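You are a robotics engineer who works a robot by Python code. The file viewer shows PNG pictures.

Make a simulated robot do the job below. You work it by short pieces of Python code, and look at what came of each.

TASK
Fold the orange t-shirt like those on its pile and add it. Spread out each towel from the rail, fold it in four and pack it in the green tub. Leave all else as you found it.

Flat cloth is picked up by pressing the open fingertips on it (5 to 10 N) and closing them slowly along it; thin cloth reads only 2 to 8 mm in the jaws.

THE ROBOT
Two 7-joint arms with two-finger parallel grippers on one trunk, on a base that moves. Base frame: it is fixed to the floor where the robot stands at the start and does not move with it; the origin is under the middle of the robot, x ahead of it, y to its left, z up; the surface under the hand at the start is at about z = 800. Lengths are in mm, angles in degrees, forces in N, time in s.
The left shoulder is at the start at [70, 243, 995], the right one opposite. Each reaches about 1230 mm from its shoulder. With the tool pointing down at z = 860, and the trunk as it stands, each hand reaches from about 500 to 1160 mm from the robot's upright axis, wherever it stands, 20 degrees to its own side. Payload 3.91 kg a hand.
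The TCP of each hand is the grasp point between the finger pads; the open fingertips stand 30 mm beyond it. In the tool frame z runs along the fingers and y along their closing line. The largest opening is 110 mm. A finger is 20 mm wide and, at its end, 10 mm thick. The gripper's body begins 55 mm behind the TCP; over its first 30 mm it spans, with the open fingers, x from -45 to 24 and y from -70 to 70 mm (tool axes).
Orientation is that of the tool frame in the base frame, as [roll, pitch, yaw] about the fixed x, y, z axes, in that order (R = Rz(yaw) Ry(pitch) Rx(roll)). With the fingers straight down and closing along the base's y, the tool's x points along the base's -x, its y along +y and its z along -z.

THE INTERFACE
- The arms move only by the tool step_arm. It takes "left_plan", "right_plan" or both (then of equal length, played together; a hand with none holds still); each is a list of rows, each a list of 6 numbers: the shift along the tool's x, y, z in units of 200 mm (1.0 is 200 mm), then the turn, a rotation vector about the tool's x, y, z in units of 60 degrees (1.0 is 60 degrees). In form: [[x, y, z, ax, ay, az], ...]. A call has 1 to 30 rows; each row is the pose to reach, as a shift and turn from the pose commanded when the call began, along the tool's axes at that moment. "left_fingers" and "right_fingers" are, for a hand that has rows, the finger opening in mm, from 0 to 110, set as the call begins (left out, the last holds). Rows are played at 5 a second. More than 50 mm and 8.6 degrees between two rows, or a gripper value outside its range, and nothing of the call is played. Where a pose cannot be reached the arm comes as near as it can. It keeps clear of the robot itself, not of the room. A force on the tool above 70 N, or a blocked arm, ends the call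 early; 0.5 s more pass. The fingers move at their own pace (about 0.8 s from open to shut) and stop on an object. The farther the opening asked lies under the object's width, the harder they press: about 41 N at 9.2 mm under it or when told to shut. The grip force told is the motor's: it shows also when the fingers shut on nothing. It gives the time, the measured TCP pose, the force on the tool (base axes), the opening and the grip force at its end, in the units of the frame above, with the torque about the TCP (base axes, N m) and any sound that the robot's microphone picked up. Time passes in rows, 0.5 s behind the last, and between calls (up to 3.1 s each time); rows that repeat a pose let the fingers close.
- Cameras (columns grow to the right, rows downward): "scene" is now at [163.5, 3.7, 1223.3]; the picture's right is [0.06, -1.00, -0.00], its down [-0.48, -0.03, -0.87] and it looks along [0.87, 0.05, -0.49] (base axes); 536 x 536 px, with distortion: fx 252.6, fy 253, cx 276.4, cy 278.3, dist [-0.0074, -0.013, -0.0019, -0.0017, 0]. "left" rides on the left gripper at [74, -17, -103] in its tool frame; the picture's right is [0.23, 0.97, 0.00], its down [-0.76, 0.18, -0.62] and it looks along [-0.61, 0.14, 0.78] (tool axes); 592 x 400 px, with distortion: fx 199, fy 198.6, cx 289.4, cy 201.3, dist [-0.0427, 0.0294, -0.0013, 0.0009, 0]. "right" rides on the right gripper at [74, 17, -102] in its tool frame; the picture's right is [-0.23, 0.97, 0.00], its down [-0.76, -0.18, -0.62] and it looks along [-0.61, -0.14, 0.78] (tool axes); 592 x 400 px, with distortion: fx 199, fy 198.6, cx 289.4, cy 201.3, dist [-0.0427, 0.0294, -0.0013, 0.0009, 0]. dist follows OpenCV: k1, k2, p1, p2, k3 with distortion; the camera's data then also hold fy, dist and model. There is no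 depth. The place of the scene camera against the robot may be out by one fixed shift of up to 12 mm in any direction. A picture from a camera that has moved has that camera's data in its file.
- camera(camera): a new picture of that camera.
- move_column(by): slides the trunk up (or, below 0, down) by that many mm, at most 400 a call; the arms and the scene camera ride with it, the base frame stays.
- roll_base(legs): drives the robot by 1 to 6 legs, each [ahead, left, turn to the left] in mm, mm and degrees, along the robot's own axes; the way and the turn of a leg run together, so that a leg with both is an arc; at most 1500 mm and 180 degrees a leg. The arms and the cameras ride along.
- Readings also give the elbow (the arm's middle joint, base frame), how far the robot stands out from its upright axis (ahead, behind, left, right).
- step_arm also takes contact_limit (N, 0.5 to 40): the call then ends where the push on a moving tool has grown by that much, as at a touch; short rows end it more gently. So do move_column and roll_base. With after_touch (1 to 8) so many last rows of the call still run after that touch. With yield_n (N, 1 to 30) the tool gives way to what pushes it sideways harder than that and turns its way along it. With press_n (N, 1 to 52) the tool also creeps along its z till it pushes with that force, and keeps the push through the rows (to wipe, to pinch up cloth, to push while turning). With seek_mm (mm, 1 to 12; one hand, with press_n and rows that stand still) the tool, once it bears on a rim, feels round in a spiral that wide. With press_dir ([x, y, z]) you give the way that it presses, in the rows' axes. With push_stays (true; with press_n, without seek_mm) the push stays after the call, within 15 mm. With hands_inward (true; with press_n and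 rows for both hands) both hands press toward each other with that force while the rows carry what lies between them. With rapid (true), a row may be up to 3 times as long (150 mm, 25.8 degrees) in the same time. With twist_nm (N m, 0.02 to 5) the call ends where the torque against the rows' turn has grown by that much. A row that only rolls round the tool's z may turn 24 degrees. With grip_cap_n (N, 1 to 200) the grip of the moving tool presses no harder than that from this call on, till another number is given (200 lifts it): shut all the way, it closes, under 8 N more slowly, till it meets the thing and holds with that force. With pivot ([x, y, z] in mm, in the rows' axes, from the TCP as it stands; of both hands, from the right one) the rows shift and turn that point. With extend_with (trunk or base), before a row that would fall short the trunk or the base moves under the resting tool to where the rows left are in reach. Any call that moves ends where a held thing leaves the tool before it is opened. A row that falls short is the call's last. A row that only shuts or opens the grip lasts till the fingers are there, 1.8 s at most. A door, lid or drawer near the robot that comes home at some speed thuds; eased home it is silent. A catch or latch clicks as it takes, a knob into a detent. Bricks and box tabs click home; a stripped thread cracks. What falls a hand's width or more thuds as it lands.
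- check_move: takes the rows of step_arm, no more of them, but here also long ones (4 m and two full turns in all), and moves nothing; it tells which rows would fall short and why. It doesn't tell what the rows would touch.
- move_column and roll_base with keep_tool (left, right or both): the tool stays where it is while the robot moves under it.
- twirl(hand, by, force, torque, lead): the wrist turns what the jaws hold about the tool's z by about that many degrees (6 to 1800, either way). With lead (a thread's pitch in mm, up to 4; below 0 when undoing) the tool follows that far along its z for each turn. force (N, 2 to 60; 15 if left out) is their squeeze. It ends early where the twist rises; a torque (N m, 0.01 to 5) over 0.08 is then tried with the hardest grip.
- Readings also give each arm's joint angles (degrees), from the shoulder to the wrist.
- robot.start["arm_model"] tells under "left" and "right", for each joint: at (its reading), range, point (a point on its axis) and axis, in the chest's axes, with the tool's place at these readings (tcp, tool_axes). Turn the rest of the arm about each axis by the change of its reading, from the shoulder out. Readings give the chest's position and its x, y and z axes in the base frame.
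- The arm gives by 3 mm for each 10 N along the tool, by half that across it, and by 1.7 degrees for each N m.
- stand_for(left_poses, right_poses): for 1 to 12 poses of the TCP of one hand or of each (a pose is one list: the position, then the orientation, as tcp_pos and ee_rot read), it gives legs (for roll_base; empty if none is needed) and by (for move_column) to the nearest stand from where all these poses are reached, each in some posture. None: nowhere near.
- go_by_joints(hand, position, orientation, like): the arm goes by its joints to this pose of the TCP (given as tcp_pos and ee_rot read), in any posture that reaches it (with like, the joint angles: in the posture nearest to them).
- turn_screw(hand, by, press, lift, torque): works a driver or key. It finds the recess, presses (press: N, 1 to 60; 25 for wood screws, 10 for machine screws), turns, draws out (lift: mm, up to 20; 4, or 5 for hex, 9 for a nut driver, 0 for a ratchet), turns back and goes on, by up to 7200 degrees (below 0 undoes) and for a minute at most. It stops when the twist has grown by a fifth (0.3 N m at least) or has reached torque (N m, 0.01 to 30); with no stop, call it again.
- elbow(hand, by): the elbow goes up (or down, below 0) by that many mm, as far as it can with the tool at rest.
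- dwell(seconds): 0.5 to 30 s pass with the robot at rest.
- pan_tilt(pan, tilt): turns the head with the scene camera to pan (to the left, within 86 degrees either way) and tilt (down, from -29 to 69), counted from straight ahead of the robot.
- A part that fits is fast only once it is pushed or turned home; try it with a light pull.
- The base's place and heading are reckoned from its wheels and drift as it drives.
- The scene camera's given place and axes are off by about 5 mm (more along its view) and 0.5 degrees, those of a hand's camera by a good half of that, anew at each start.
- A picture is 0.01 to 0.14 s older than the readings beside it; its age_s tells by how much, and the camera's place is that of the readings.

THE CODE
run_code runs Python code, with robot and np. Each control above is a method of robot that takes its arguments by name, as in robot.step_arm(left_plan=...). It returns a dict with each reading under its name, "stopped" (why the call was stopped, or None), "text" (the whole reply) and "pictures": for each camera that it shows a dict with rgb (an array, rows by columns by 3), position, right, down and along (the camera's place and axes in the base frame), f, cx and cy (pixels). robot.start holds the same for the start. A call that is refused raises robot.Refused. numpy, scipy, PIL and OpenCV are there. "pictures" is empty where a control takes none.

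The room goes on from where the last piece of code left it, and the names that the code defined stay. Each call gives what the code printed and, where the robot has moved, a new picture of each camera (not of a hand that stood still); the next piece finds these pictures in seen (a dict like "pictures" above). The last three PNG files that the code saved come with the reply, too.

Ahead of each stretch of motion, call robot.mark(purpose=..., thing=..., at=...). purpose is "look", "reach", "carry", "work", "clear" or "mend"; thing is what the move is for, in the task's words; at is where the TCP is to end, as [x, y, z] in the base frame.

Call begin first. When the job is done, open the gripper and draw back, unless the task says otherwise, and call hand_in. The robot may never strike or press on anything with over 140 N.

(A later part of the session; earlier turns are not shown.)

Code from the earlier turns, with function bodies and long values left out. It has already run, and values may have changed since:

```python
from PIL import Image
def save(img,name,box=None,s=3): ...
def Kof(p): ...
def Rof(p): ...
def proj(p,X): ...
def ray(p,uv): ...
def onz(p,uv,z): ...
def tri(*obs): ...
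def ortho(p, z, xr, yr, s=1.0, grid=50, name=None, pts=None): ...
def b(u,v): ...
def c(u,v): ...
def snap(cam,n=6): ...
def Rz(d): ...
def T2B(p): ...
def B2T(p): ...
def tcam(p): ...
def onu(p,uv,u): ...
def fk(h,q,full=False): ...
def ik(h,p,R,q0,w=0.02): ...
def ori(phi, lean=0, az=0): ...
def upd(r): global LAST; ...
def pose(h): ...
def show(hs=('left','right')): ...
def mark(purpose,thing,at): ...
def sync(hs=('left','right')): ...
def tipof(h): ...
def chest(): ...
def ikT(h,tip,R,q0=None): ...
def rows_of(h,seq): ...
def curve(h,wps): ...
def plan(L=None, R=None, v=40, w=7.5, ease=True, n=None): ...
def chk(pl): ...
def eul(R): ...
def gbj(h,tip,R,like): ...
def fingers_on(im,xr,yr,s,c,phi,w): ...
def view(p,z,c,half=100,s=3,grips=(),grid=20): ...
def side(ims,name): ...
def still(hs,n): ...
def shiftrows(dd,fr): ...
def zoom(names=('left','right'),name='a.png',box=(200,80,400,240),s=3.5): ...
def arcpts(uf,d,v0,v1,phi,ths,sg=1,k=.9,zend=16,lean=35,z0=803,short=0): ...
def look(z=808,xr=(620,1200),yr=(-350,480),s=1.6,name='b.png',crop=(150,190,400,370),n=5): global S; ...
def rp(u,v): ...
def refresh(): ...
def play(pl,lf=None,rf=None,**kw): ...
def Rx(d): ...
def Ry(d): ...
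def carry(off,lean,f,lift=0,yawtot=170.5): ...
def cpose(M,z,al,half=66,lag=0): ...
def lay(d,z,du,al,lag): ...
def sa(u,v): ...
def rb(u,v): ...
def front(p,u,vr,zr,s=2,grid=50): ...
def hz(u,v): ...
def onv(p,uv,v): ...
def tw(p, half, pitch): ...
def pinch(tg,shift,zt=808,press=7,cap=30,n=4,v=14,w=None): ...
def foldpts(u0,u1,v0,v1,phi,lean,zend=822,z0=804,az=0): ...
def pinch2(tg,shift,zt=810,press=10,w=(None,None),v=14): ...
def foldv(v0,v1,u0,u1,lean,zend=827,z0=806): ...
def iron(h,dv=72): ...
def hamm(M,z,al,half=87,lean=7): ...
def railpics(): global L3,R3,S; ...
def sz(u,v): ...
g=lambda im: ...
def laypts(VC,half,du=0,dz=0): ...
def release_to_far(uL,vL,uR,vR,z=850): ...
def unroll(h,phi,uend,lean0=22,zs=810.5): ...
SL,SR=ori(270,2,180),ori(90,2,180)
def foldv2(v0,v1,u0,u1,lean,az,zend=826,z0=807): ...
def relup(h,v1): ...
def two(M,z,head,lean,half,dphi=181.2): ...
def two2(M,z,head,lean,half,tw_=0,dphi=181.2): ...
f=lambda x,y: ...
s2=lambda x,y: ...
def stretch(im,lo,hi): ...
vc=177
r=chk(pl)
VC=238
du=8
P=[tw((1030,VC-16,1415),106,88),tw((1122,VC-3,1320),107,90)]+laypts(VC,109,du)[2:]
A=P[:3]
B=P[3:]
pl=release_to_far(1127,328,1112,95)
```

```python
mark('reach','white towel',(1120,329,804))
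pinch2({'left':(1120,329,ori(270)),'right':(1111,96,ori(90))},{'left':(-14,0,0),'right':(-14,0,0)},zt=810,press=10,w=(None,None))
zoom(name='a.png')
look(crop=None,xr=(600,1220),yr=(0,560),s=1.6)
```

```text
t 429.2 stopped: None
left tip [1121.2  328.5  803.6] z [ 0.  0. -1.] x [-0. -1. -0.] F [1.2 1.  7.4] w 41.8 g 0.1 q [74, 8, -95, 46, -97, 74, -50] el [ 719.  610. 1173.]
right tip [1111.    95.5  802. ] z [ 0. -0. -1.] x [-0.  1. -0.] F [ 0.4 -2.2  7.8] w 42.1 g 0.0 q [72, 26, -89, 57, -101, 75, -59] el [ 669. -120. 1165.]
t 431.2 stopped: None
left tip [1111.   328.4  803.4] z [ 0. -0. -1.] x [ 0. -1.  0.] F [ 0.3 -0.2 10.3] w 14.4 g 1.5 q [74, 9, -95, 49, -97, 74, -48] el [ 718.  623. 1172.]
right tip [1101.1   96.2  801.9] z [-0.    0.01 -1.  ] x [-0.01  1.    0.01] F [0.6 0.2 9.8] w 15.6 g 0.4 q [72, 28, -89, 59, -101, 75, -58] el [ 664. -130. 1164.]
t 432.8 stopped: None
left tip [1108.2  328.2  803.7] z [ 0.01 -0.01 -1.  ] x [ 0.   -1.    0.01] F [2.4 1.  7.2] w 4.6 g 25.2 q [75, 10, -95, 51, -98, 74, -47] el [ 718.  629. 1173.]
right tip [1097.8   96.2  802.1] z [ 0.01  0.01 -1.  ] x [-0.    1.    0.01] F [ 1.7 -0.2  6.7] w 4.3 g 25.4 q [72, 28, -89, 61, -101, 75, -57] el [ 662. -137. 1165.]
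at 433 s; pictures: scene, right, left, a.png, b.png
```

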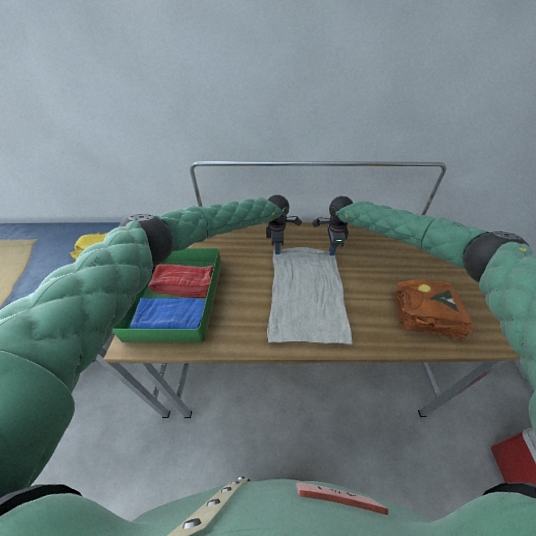

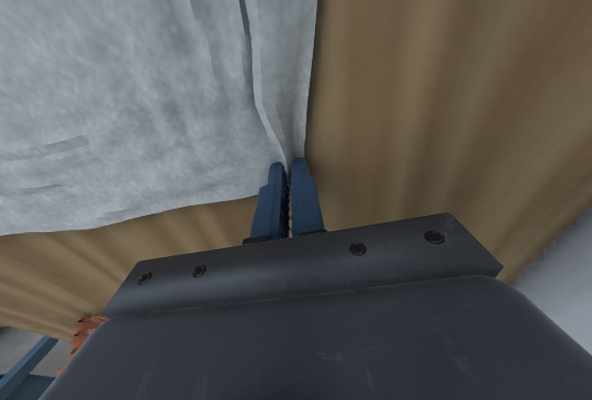

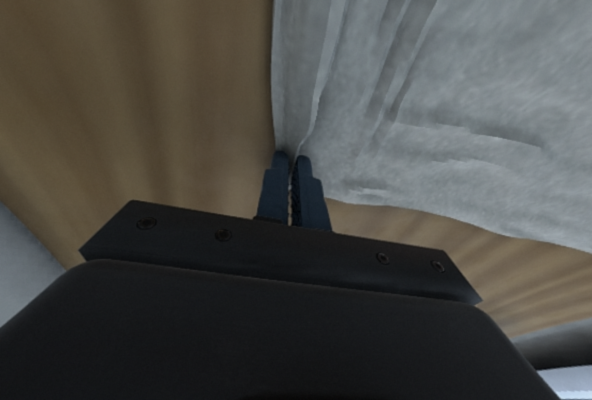

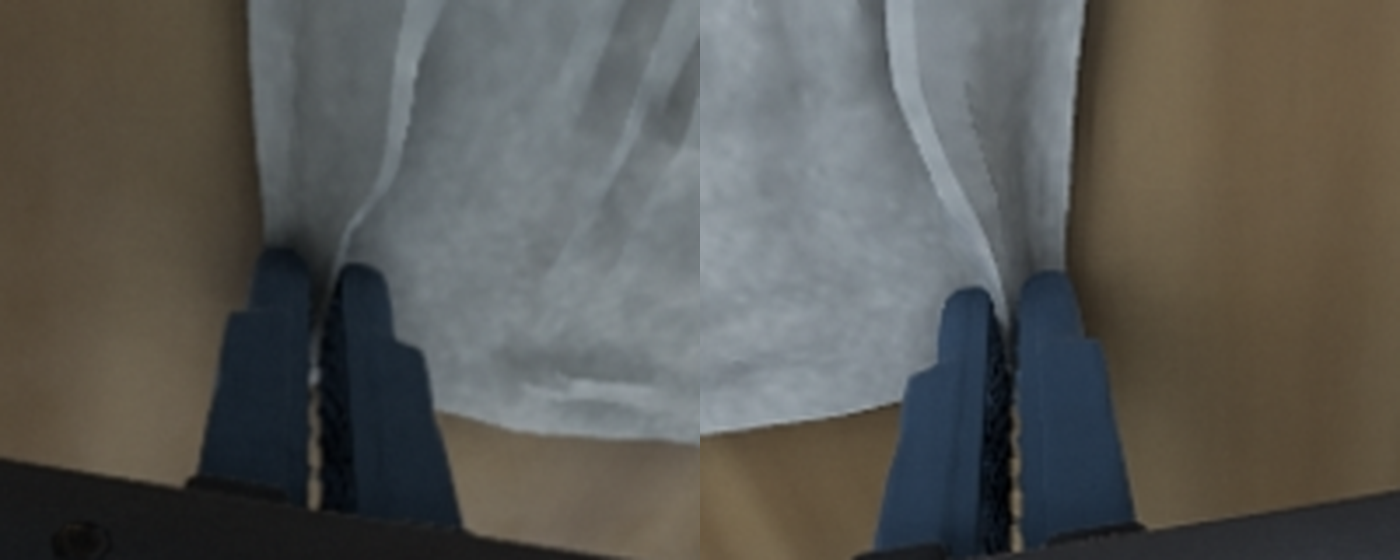

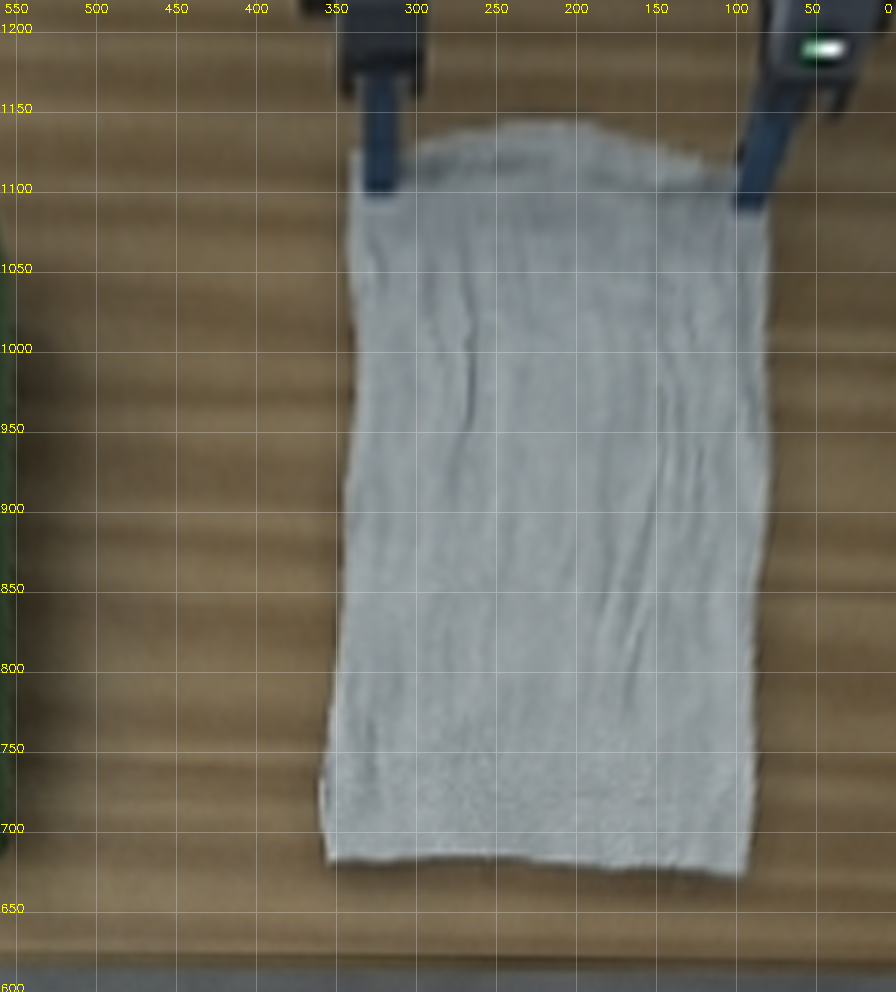

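```python
pL,_=tipof('left'); pR,_=tipof('right')
pl=plan(L=foldpts(pL[0],718,pL[1],346,270,18,zend=820),R=foldpts(pR[0],707,pR[1],115,90,18,zend=820),v=[16,28,32,32,32,28,20,12])
if 'every row' in chk(pl)['text']:
    mark('work','white towel',(718,346,817))
    play(pl); sync(); show()
    def relu(h,phi):
        p,R=tipof(h); q=ori(phi,2,180)
        return [(p+[-6,0,22],ori(phi,14,0)),(p+[-2,0,42],ori(phi,8,0)),(p+[36,0,42],q)]
    pl=plan(L=relu('left',270),R=relu('right',90),v=[16,16,20],w=7)
    for h in pl: pl[h]=[tipof(h)]+pl[h]
    mark('clear','white towel',(754,346,858))
    play(pl,lf=22,rf=22,grip_cap_n=200); sync(); show()
    L3,R3=tcam(snap('left',4)),tcam(snap('right',4))
    side([view(L3,810,(730,300),90,3.5),view(R3,810,(725,160),90,3.5)],'c.png')
    look(crop=(230,260,380,375),xr=(600,1000),yr=(0,480),s=2)
```

```text
rows 24 every row is in reach
t 438.1 stopped: None
left tip [716.2 347.2 816. ] z [ 0.31 -0.   -0.95] x [-0. -1.  0.] F [0.1 0.3 0.4] w 4.4 g 24.4 q [72, 32, -107, 121, -136, 79, 9] el [ 650.  832. 1163.]
right tip [705.6 113.8 816.9] z [ 0.31  0.   -0.95] x [0. 1. 0.] F [-0.2 -0.6  0.6] w 4.2 g 25.2 q [62, 57, -97, 128, -140, 73, -10] el [ 477. -344. 1163.]
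t 445.5 stopped: None
left tip [752.5 346.8 858.1] z [-0.03 -0.   -1.  ] x [-0. -1.  0.] F [-0.2  0.1  0. ] w 22.4 g 0.0 q [75, 32, -100, 112, -107, 79, -7] el [ 660.  829. 1193.]
right tip [742.9 113.7 858.5] z [-0.03 -0.   -1.  ] x [ 0.  1. -0.] F [-0.5 -0.4 -0.4] w 22.2 g 0.0 q [69, 53, -93, 119, -110, 80, -23] el [ 522. -321. 1193.]
at 446 s; pictures: scene, right, left, c.png, a.png, b.png
```

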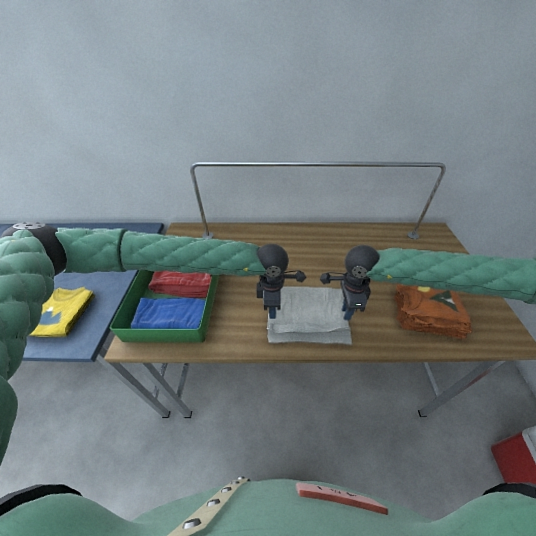

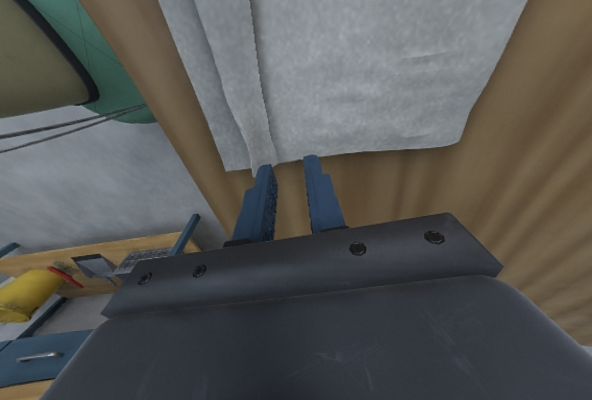

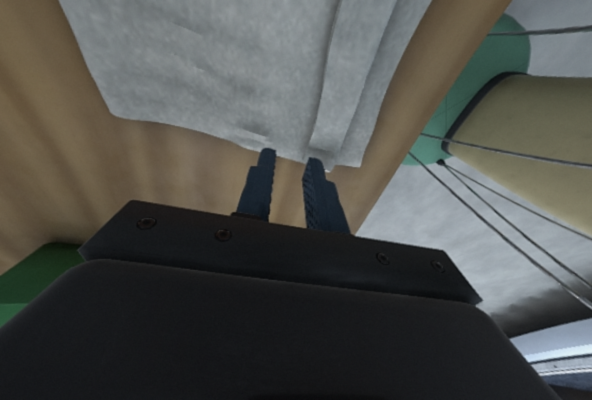

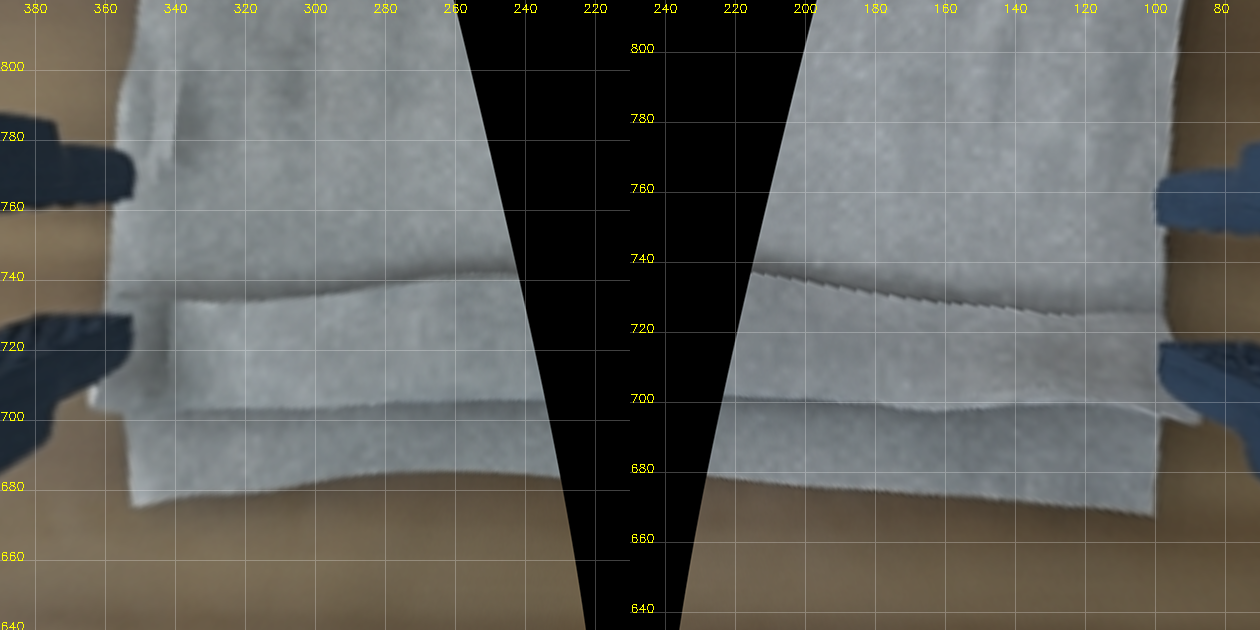

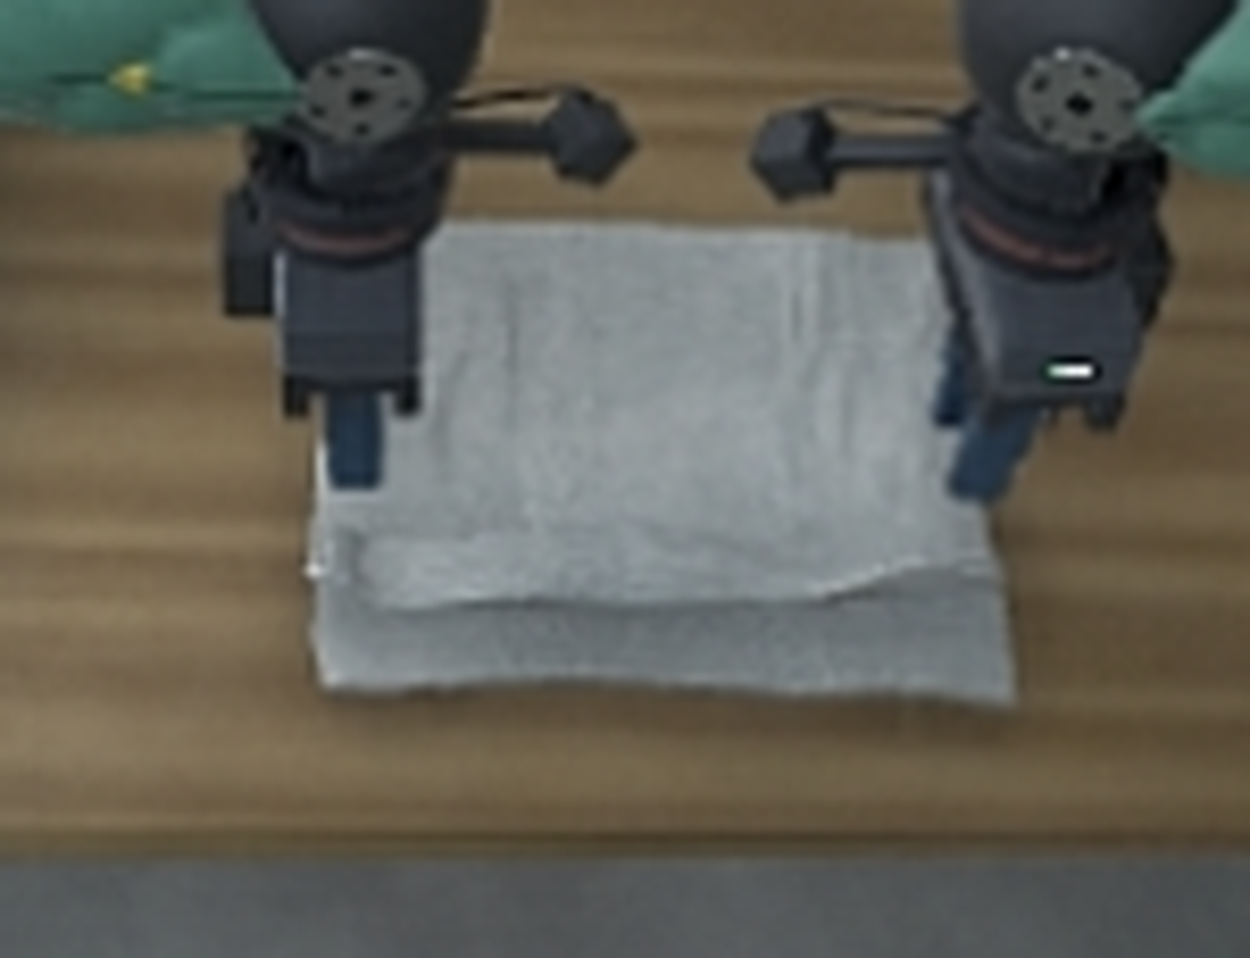

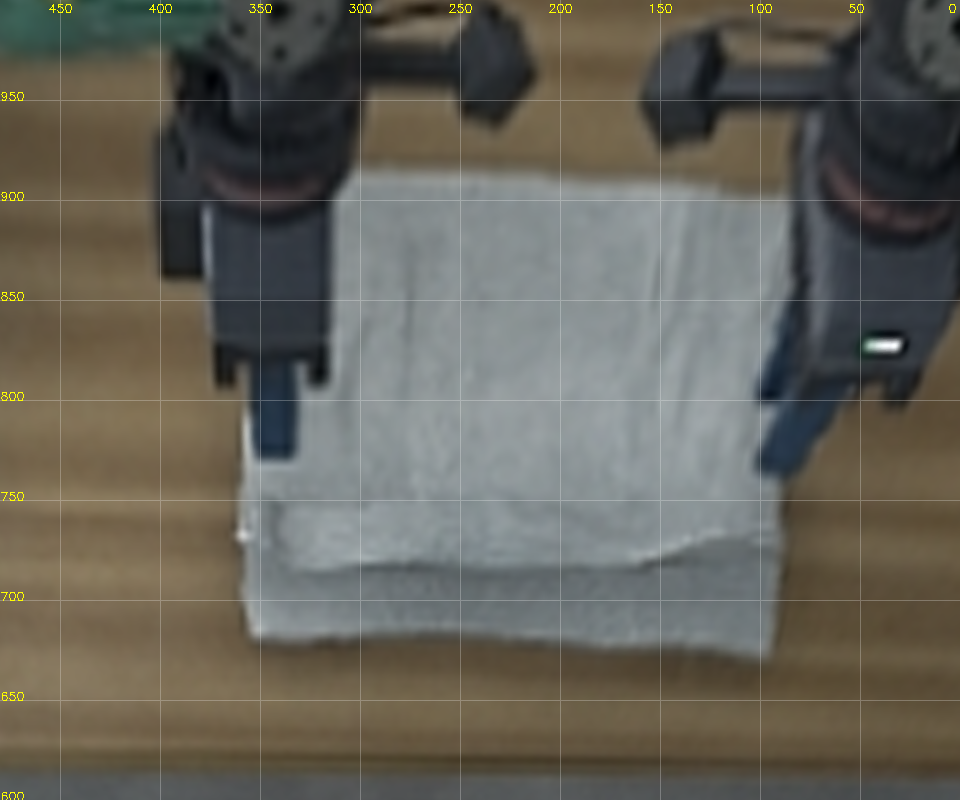

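```python
mark('work','white towel',(712,343,809))
zs=[855,850,843,832,820,812]
play({'left':[(np.array([752,343,z],float),SL) for z in zs],'right':[(np.array([743,113,z],float),SR) for z in zs]},lf=3,rf=3)
r=play(still(('left','right'),4),press_n=4); show()
ok=all(r[h+'_opening']<4.5 if h+'_opening' in r else True for h in('left','right'))
print([k for k in r if 'open' in k or 'grip' in k or 'finger' in k])
zoom(name='a.png',box=(180,60,420,240),s=2.9)
```

```text
t 448.5 stopped: None
left tip [751.8 343.4 808. ] z [-0.03 -0.   -1.  ] x [ 0.01 -1.    0.  ] F [-0.1 -0.2  2.9] w 2.8 g 0.1 q [73, 31, -102, 109, -110, 76, -7] el [ 660.  819. 1170.]
right tip [742.9 113.  807.1] z [-0.03 -0.   -1.  ] x [-0.  1. -0.] F [-0.5 -1.3  2.1] w 2.4 g 0.0 q [66, 52, -94, 116, -113, 77, -23] el [ 522. -314. 1170.]
['left_gripper_width', 'left_grip_force', 'right_gripper_width', 'right_grip_force']
at 448 s; pictures: scene, right, left, a.png
```

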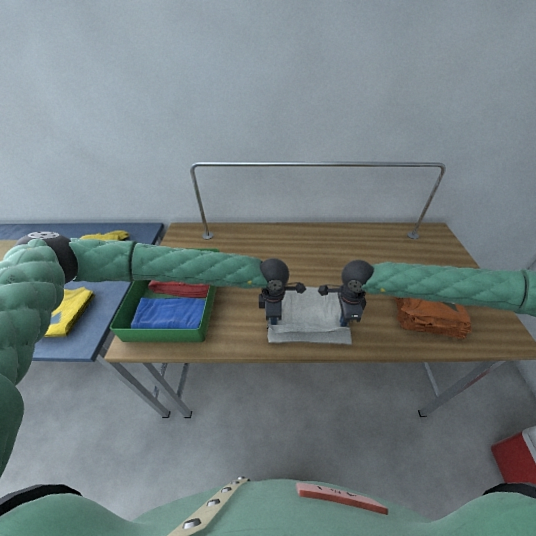

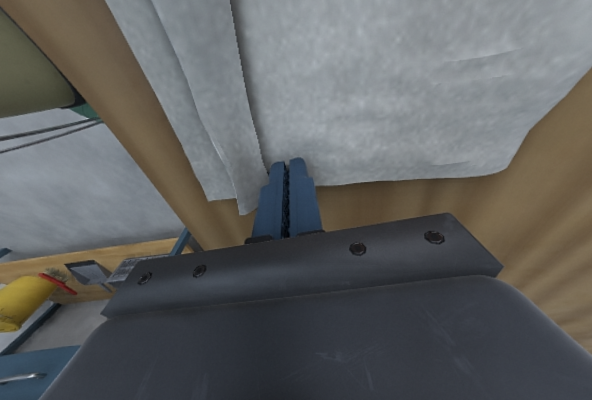

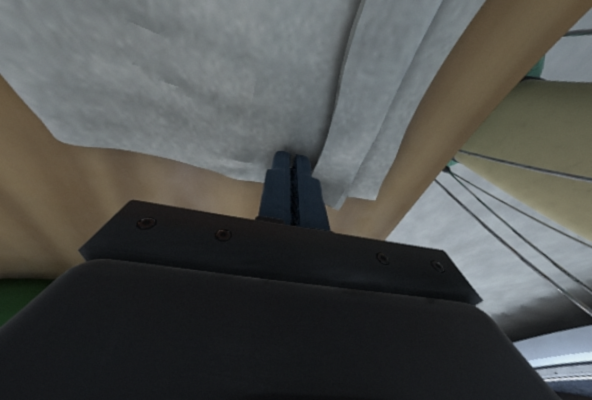

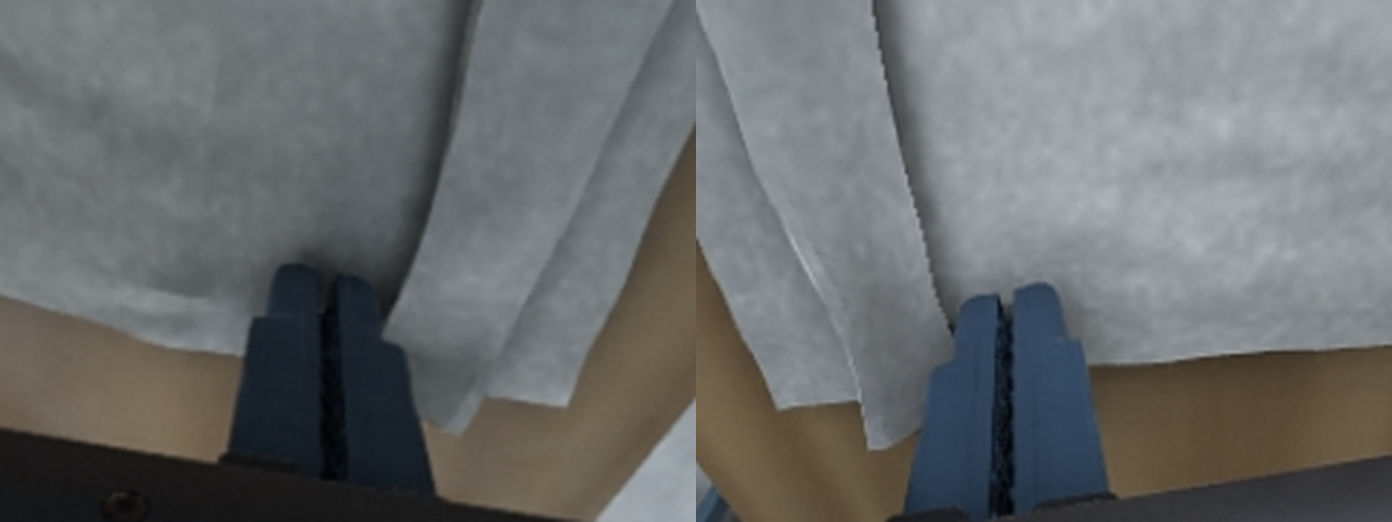

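```python
mark('work','white towel',(709,343,809))
play(shiftrows({'left':(-43,0,1.4),'right':(-43,0,1.4)},[.45,.85,1,1]),lf=92,rf=92,press_n=5); show()
L3,R3=tcam(snap('left',4)),tcam(snap('right',4))
side([view(L3,808,(780,320),140,2.3),view(R3,808,(780,140),140,2.3)],'c.png')
look(crop=None,xr=(600,1000),yr=(0,480),s=2)
```

```text
t 449.5 stopped: None
left tip [709.6 342.7 807.9] z [-0.03  0.   -1.  ] x [ 0. -1. -0.] F [1.2 0.8 4.7] w 92.0 g 0.1 q [72, 32, -103, 114, -113, 77, -2] el [ 654.  825. 1162.]
right tip [700.3 112.7 807.1] z [-0.03  0.   -1.  ] x [-0.  1.  0.] F [-0.4 -0.2  4.3] w 91.8 g 0.0 q [64, 54, -95, 121, -115, 77, -20] el [ 503. -327. 1167.]
at 450 s; pictures: scene, right, left, c.png, b.png
```

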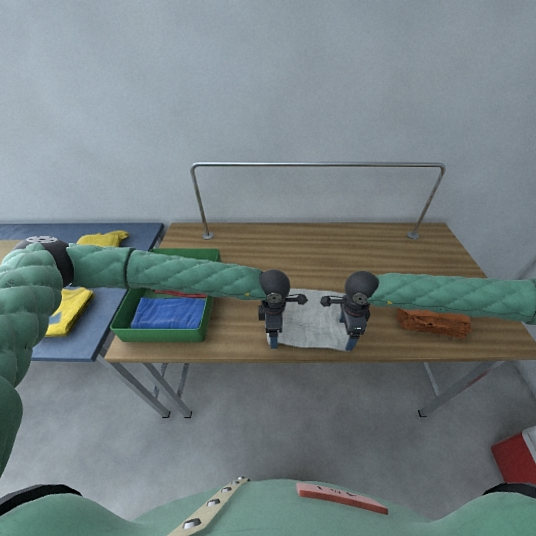

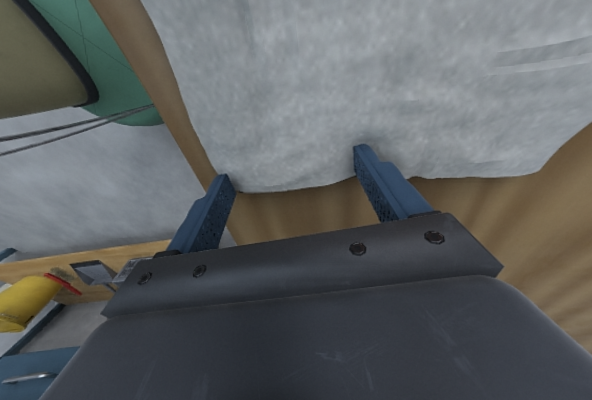

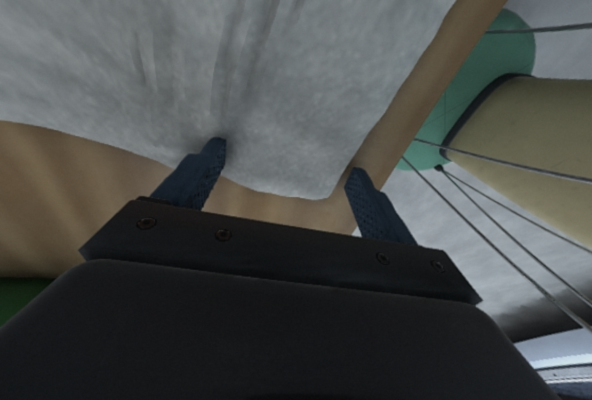

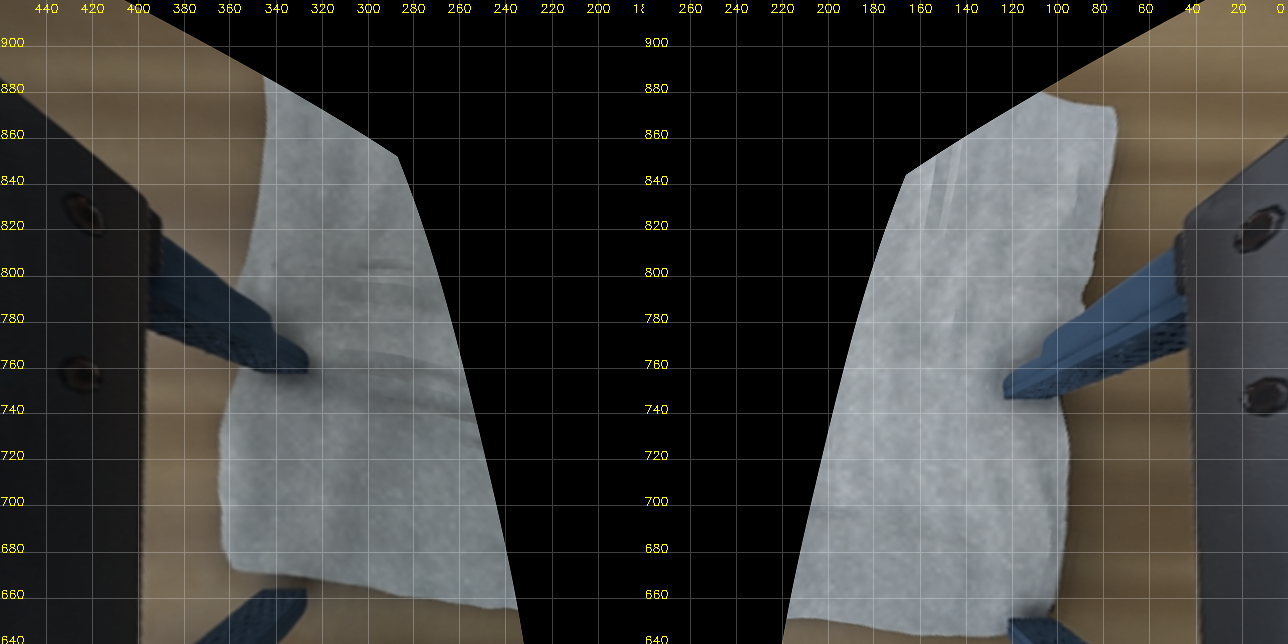

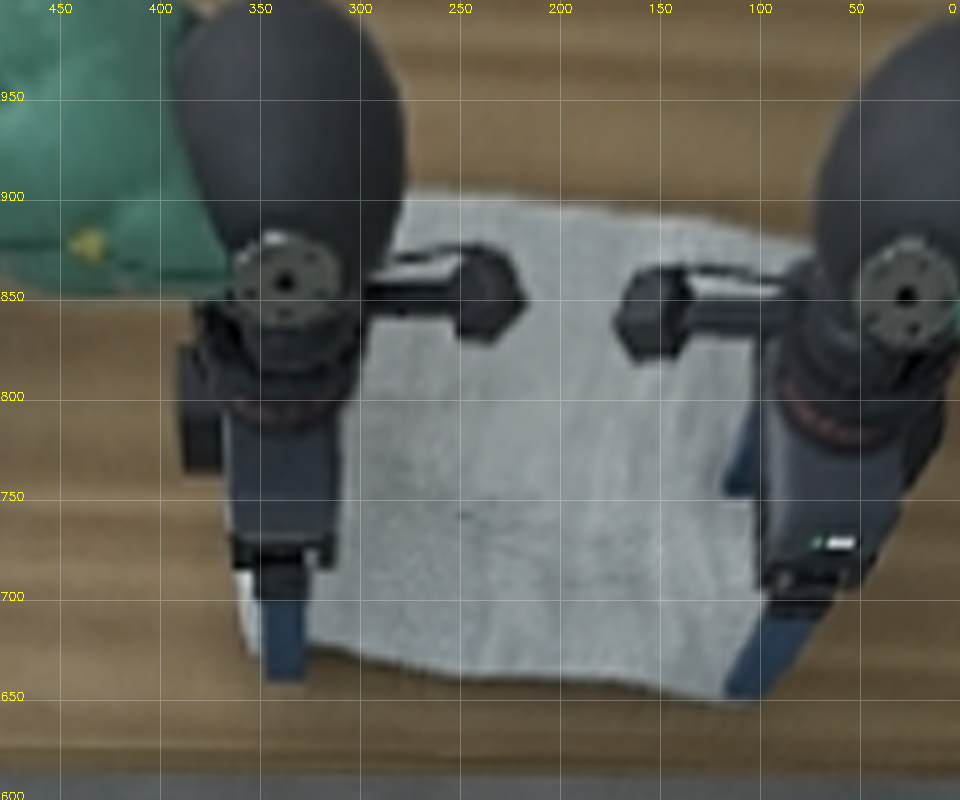

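```python
FW=ori(174,2.5,264)
pL,_=tipof('left'); pR,_=tipof('right')
pl=plan(L=[(pL+[2,0,24],ori(267)),((790,340,856),ori(240)),((865,330,856),ori(195)),((884,327,840),FW)],
        R=[(pR+[0,0,24],ori(93)),((690,160,858),ori(120)),((692,255,858),ori(160)),((703,346,840),FW)],v=[16,36,36,28],w=8)
if 'every row' in chk(pl)['text']:
    mark('reach','white towel',(884,327,840))
    play({h:s[:3] for h,s in pl.items()}); play({h:s[3:] for h,s in pl.items()},lf=42,rf=42); sync(); show()
    L3,R3=tcam(snap('left',4)),tcam(snap('right',4))
    side([view(L3,807,(875,325),70,4.5,[((884,327),174,42)]),view(R3,807,(705,340),70,4.5,[((703,346),174,42)])],'c.png')
    look(crop=(230,260,380,375),xr=(600,1000),yr=(0,480),s=2)
```

```text
rows 16 every row is in reach
t 454.3 stopped: None
left tip [883.  328.8 838.6] z [-0.01 -0.04 -1.  ] x [-0.99  0.1   0.  ] F [ 0.3  0.2 -0.3] w 42.2 g 0.0 q [80, 26, -105, 95, -100, 69, -114] el [ 694.  777. 1229.]
right tip [700.6 346.3 840.2] z [-0.01 -0.04 -1.  ] x [-0.99  0.1   0.01] F [-0.6 -0.9 -0.1] w 41.7 g 0.1 q [74, 28, -102, 116, -112, 82, -83] el [ 666. -132. 1174.]
at 454 s; pictures: scene, right, left, c.png, a.png, b.png
```

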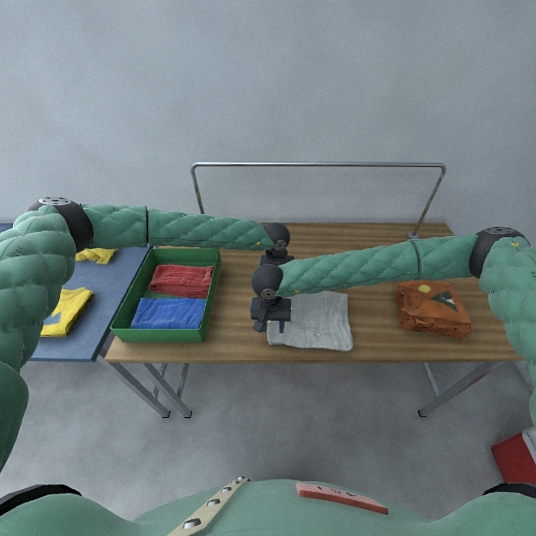

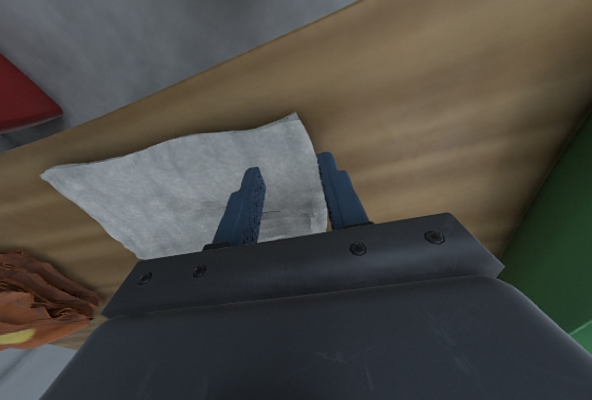

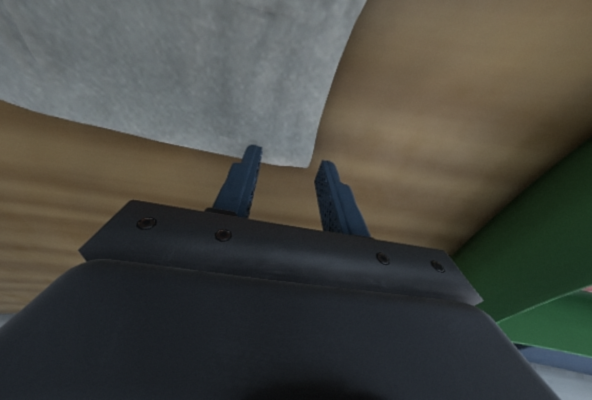

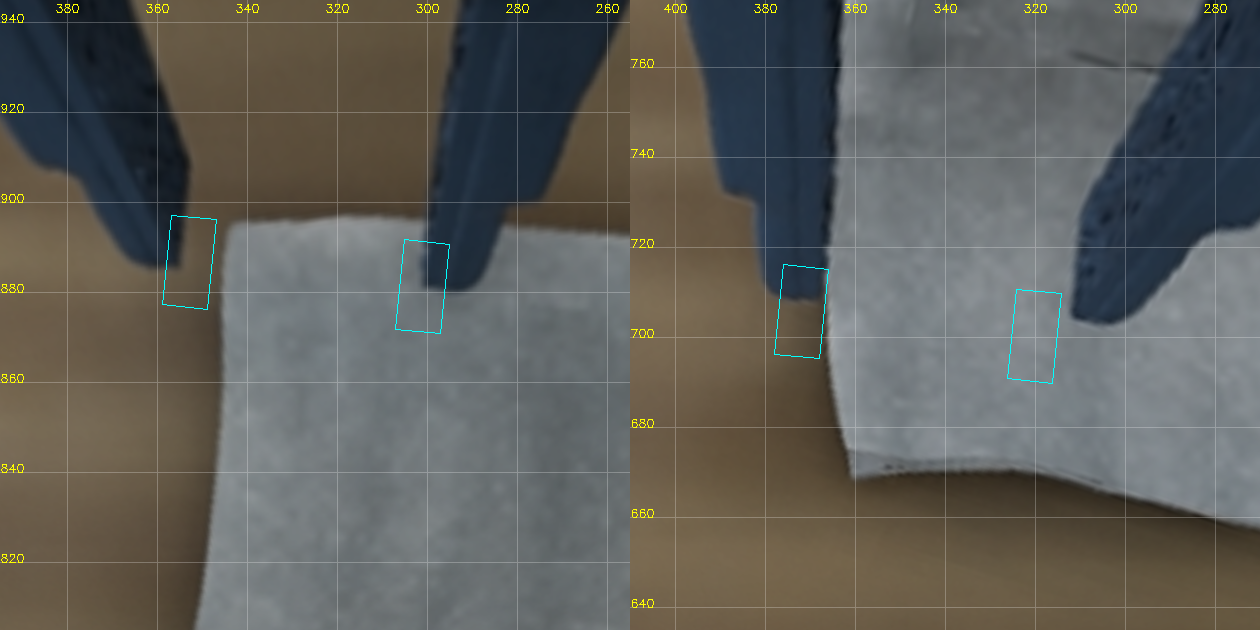

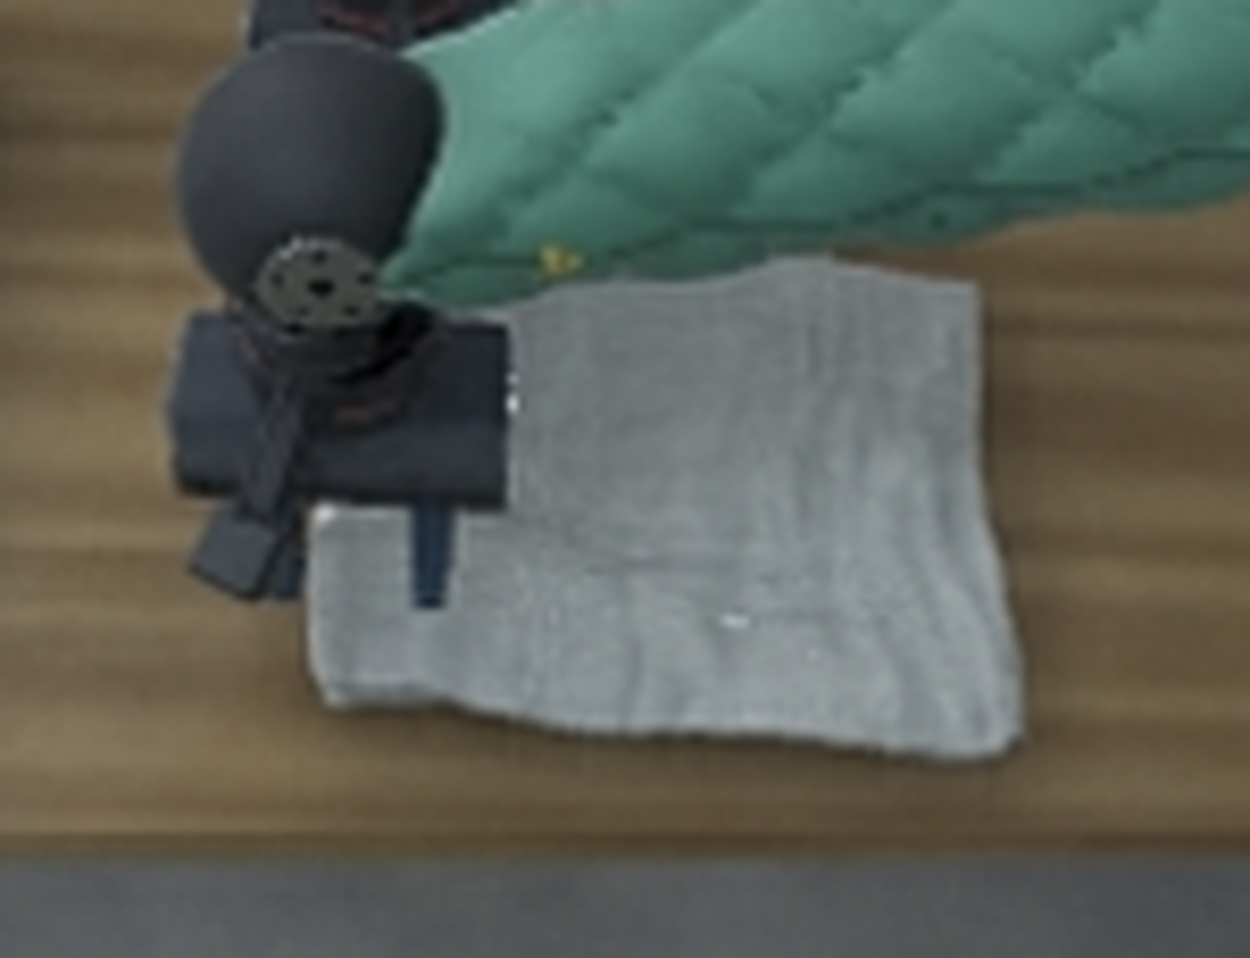

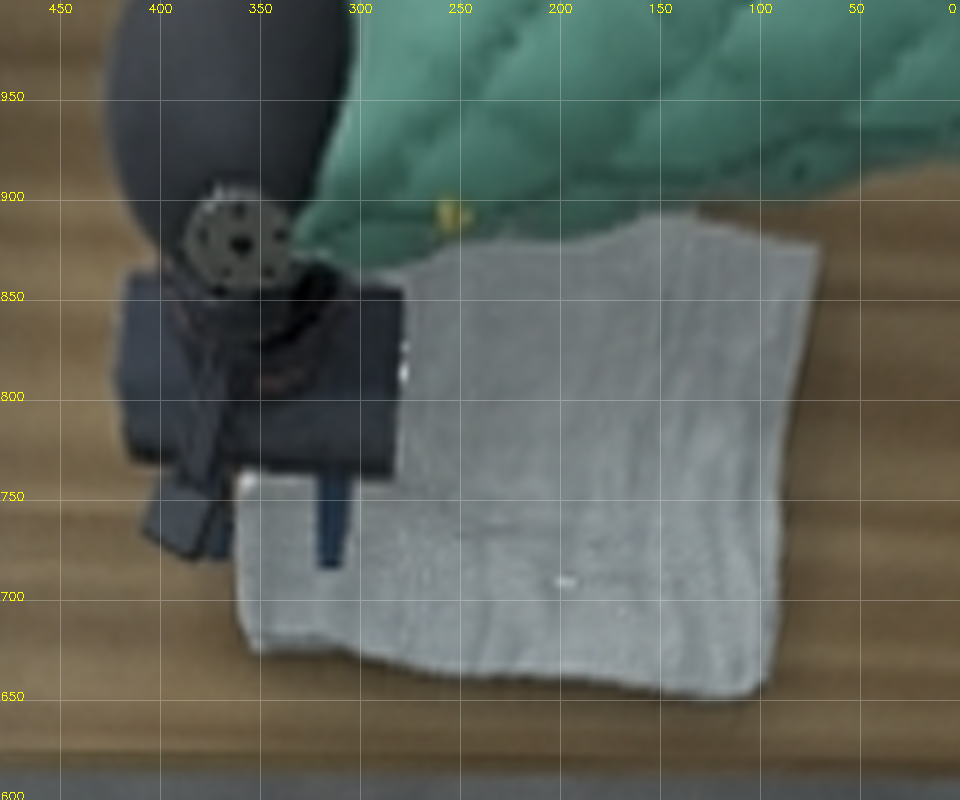

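```python
nW=np.array([-np.sin(np.radians(6)),-np.cos(np.radians(6)),0]); aW=np.array([np.cos(np.radians(6)),-np.sin(np.radians(6)),0])
mark('reach','white towel',(878,327,805))
pinch2({'left':(878,327,FW),'right':(692,347,FW)},{'left':nW*14,'right':nW*14},zt=813,press=10,w=(None,None),v=12)
zoom(name='a.png')
look(crop=None,xr=(600,1000),yr=(0,480),s=2.2)
```

```text
t 456.7 stopped: None
left tip [878.7 327.  804.9] z [-0.   -0.05 -1.  ] x [-0.99  0.1  -0.  ] F [0.7 0.3 7.3] w 42.4 g 0.7 q [78, 25, -106, 93, -102, 68, -114] el [ 692.  770. 1209.]
right tip [692.3 346.4 803.7] z [-0.   -0.05 -1.  ] x [-0.99  0.1  -0.  ] F [ 0.5 -0.6  8.8] w 41.7 g 0.5 q [71, 27, -104, 114, -115, 80, -83] el [ 660. -128. 1154.]
t 458.8 stopped: None
left tip [877.8 315.2 805.1] z [-0.   -0.05 -1.  ] x [-0.99  0.11 -0.  ] F [-1.6  1.1 10.3] w 16.1 g 4.6 q [78, 24, -106, 93, -102, 68, -114] el [ 696.  761. 1207.]
right tip [691.9 335.2 804. ] z [ 0.   -0.05 -1.  ] x [-0.99  0.1  -0.01] F [-1.3 -1.4 12.5] w 15.9 g 3.6 q [71, 28, -104, 115, -116, 80, -83] el [ 657. -138. 1156.]
t 460.4 stopped: None
left tip [877.9 312.7 806. ] z [ 0.   -0.04 -1.  ] x [-0.99  0.11 -0.01] F [0.7 1.  7.1] w 7.7 g 32.1 q [78, 24, -106, 93, -102, 68, -113] el [ 696.  758. 1208.]
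right tip [691.7 333.7 805.3] z [-0.   -0.04 -1.  ] x [-0.99  0.1  -0.  ] F [-1.3  2.   8.8] w 10.4 g 25.2 q [72, 29, -104, 115, -115, 80, -83] el [ 656. -140. 1157.]
at 460 s; pictures: scene, right, left, a.png, b.png
```

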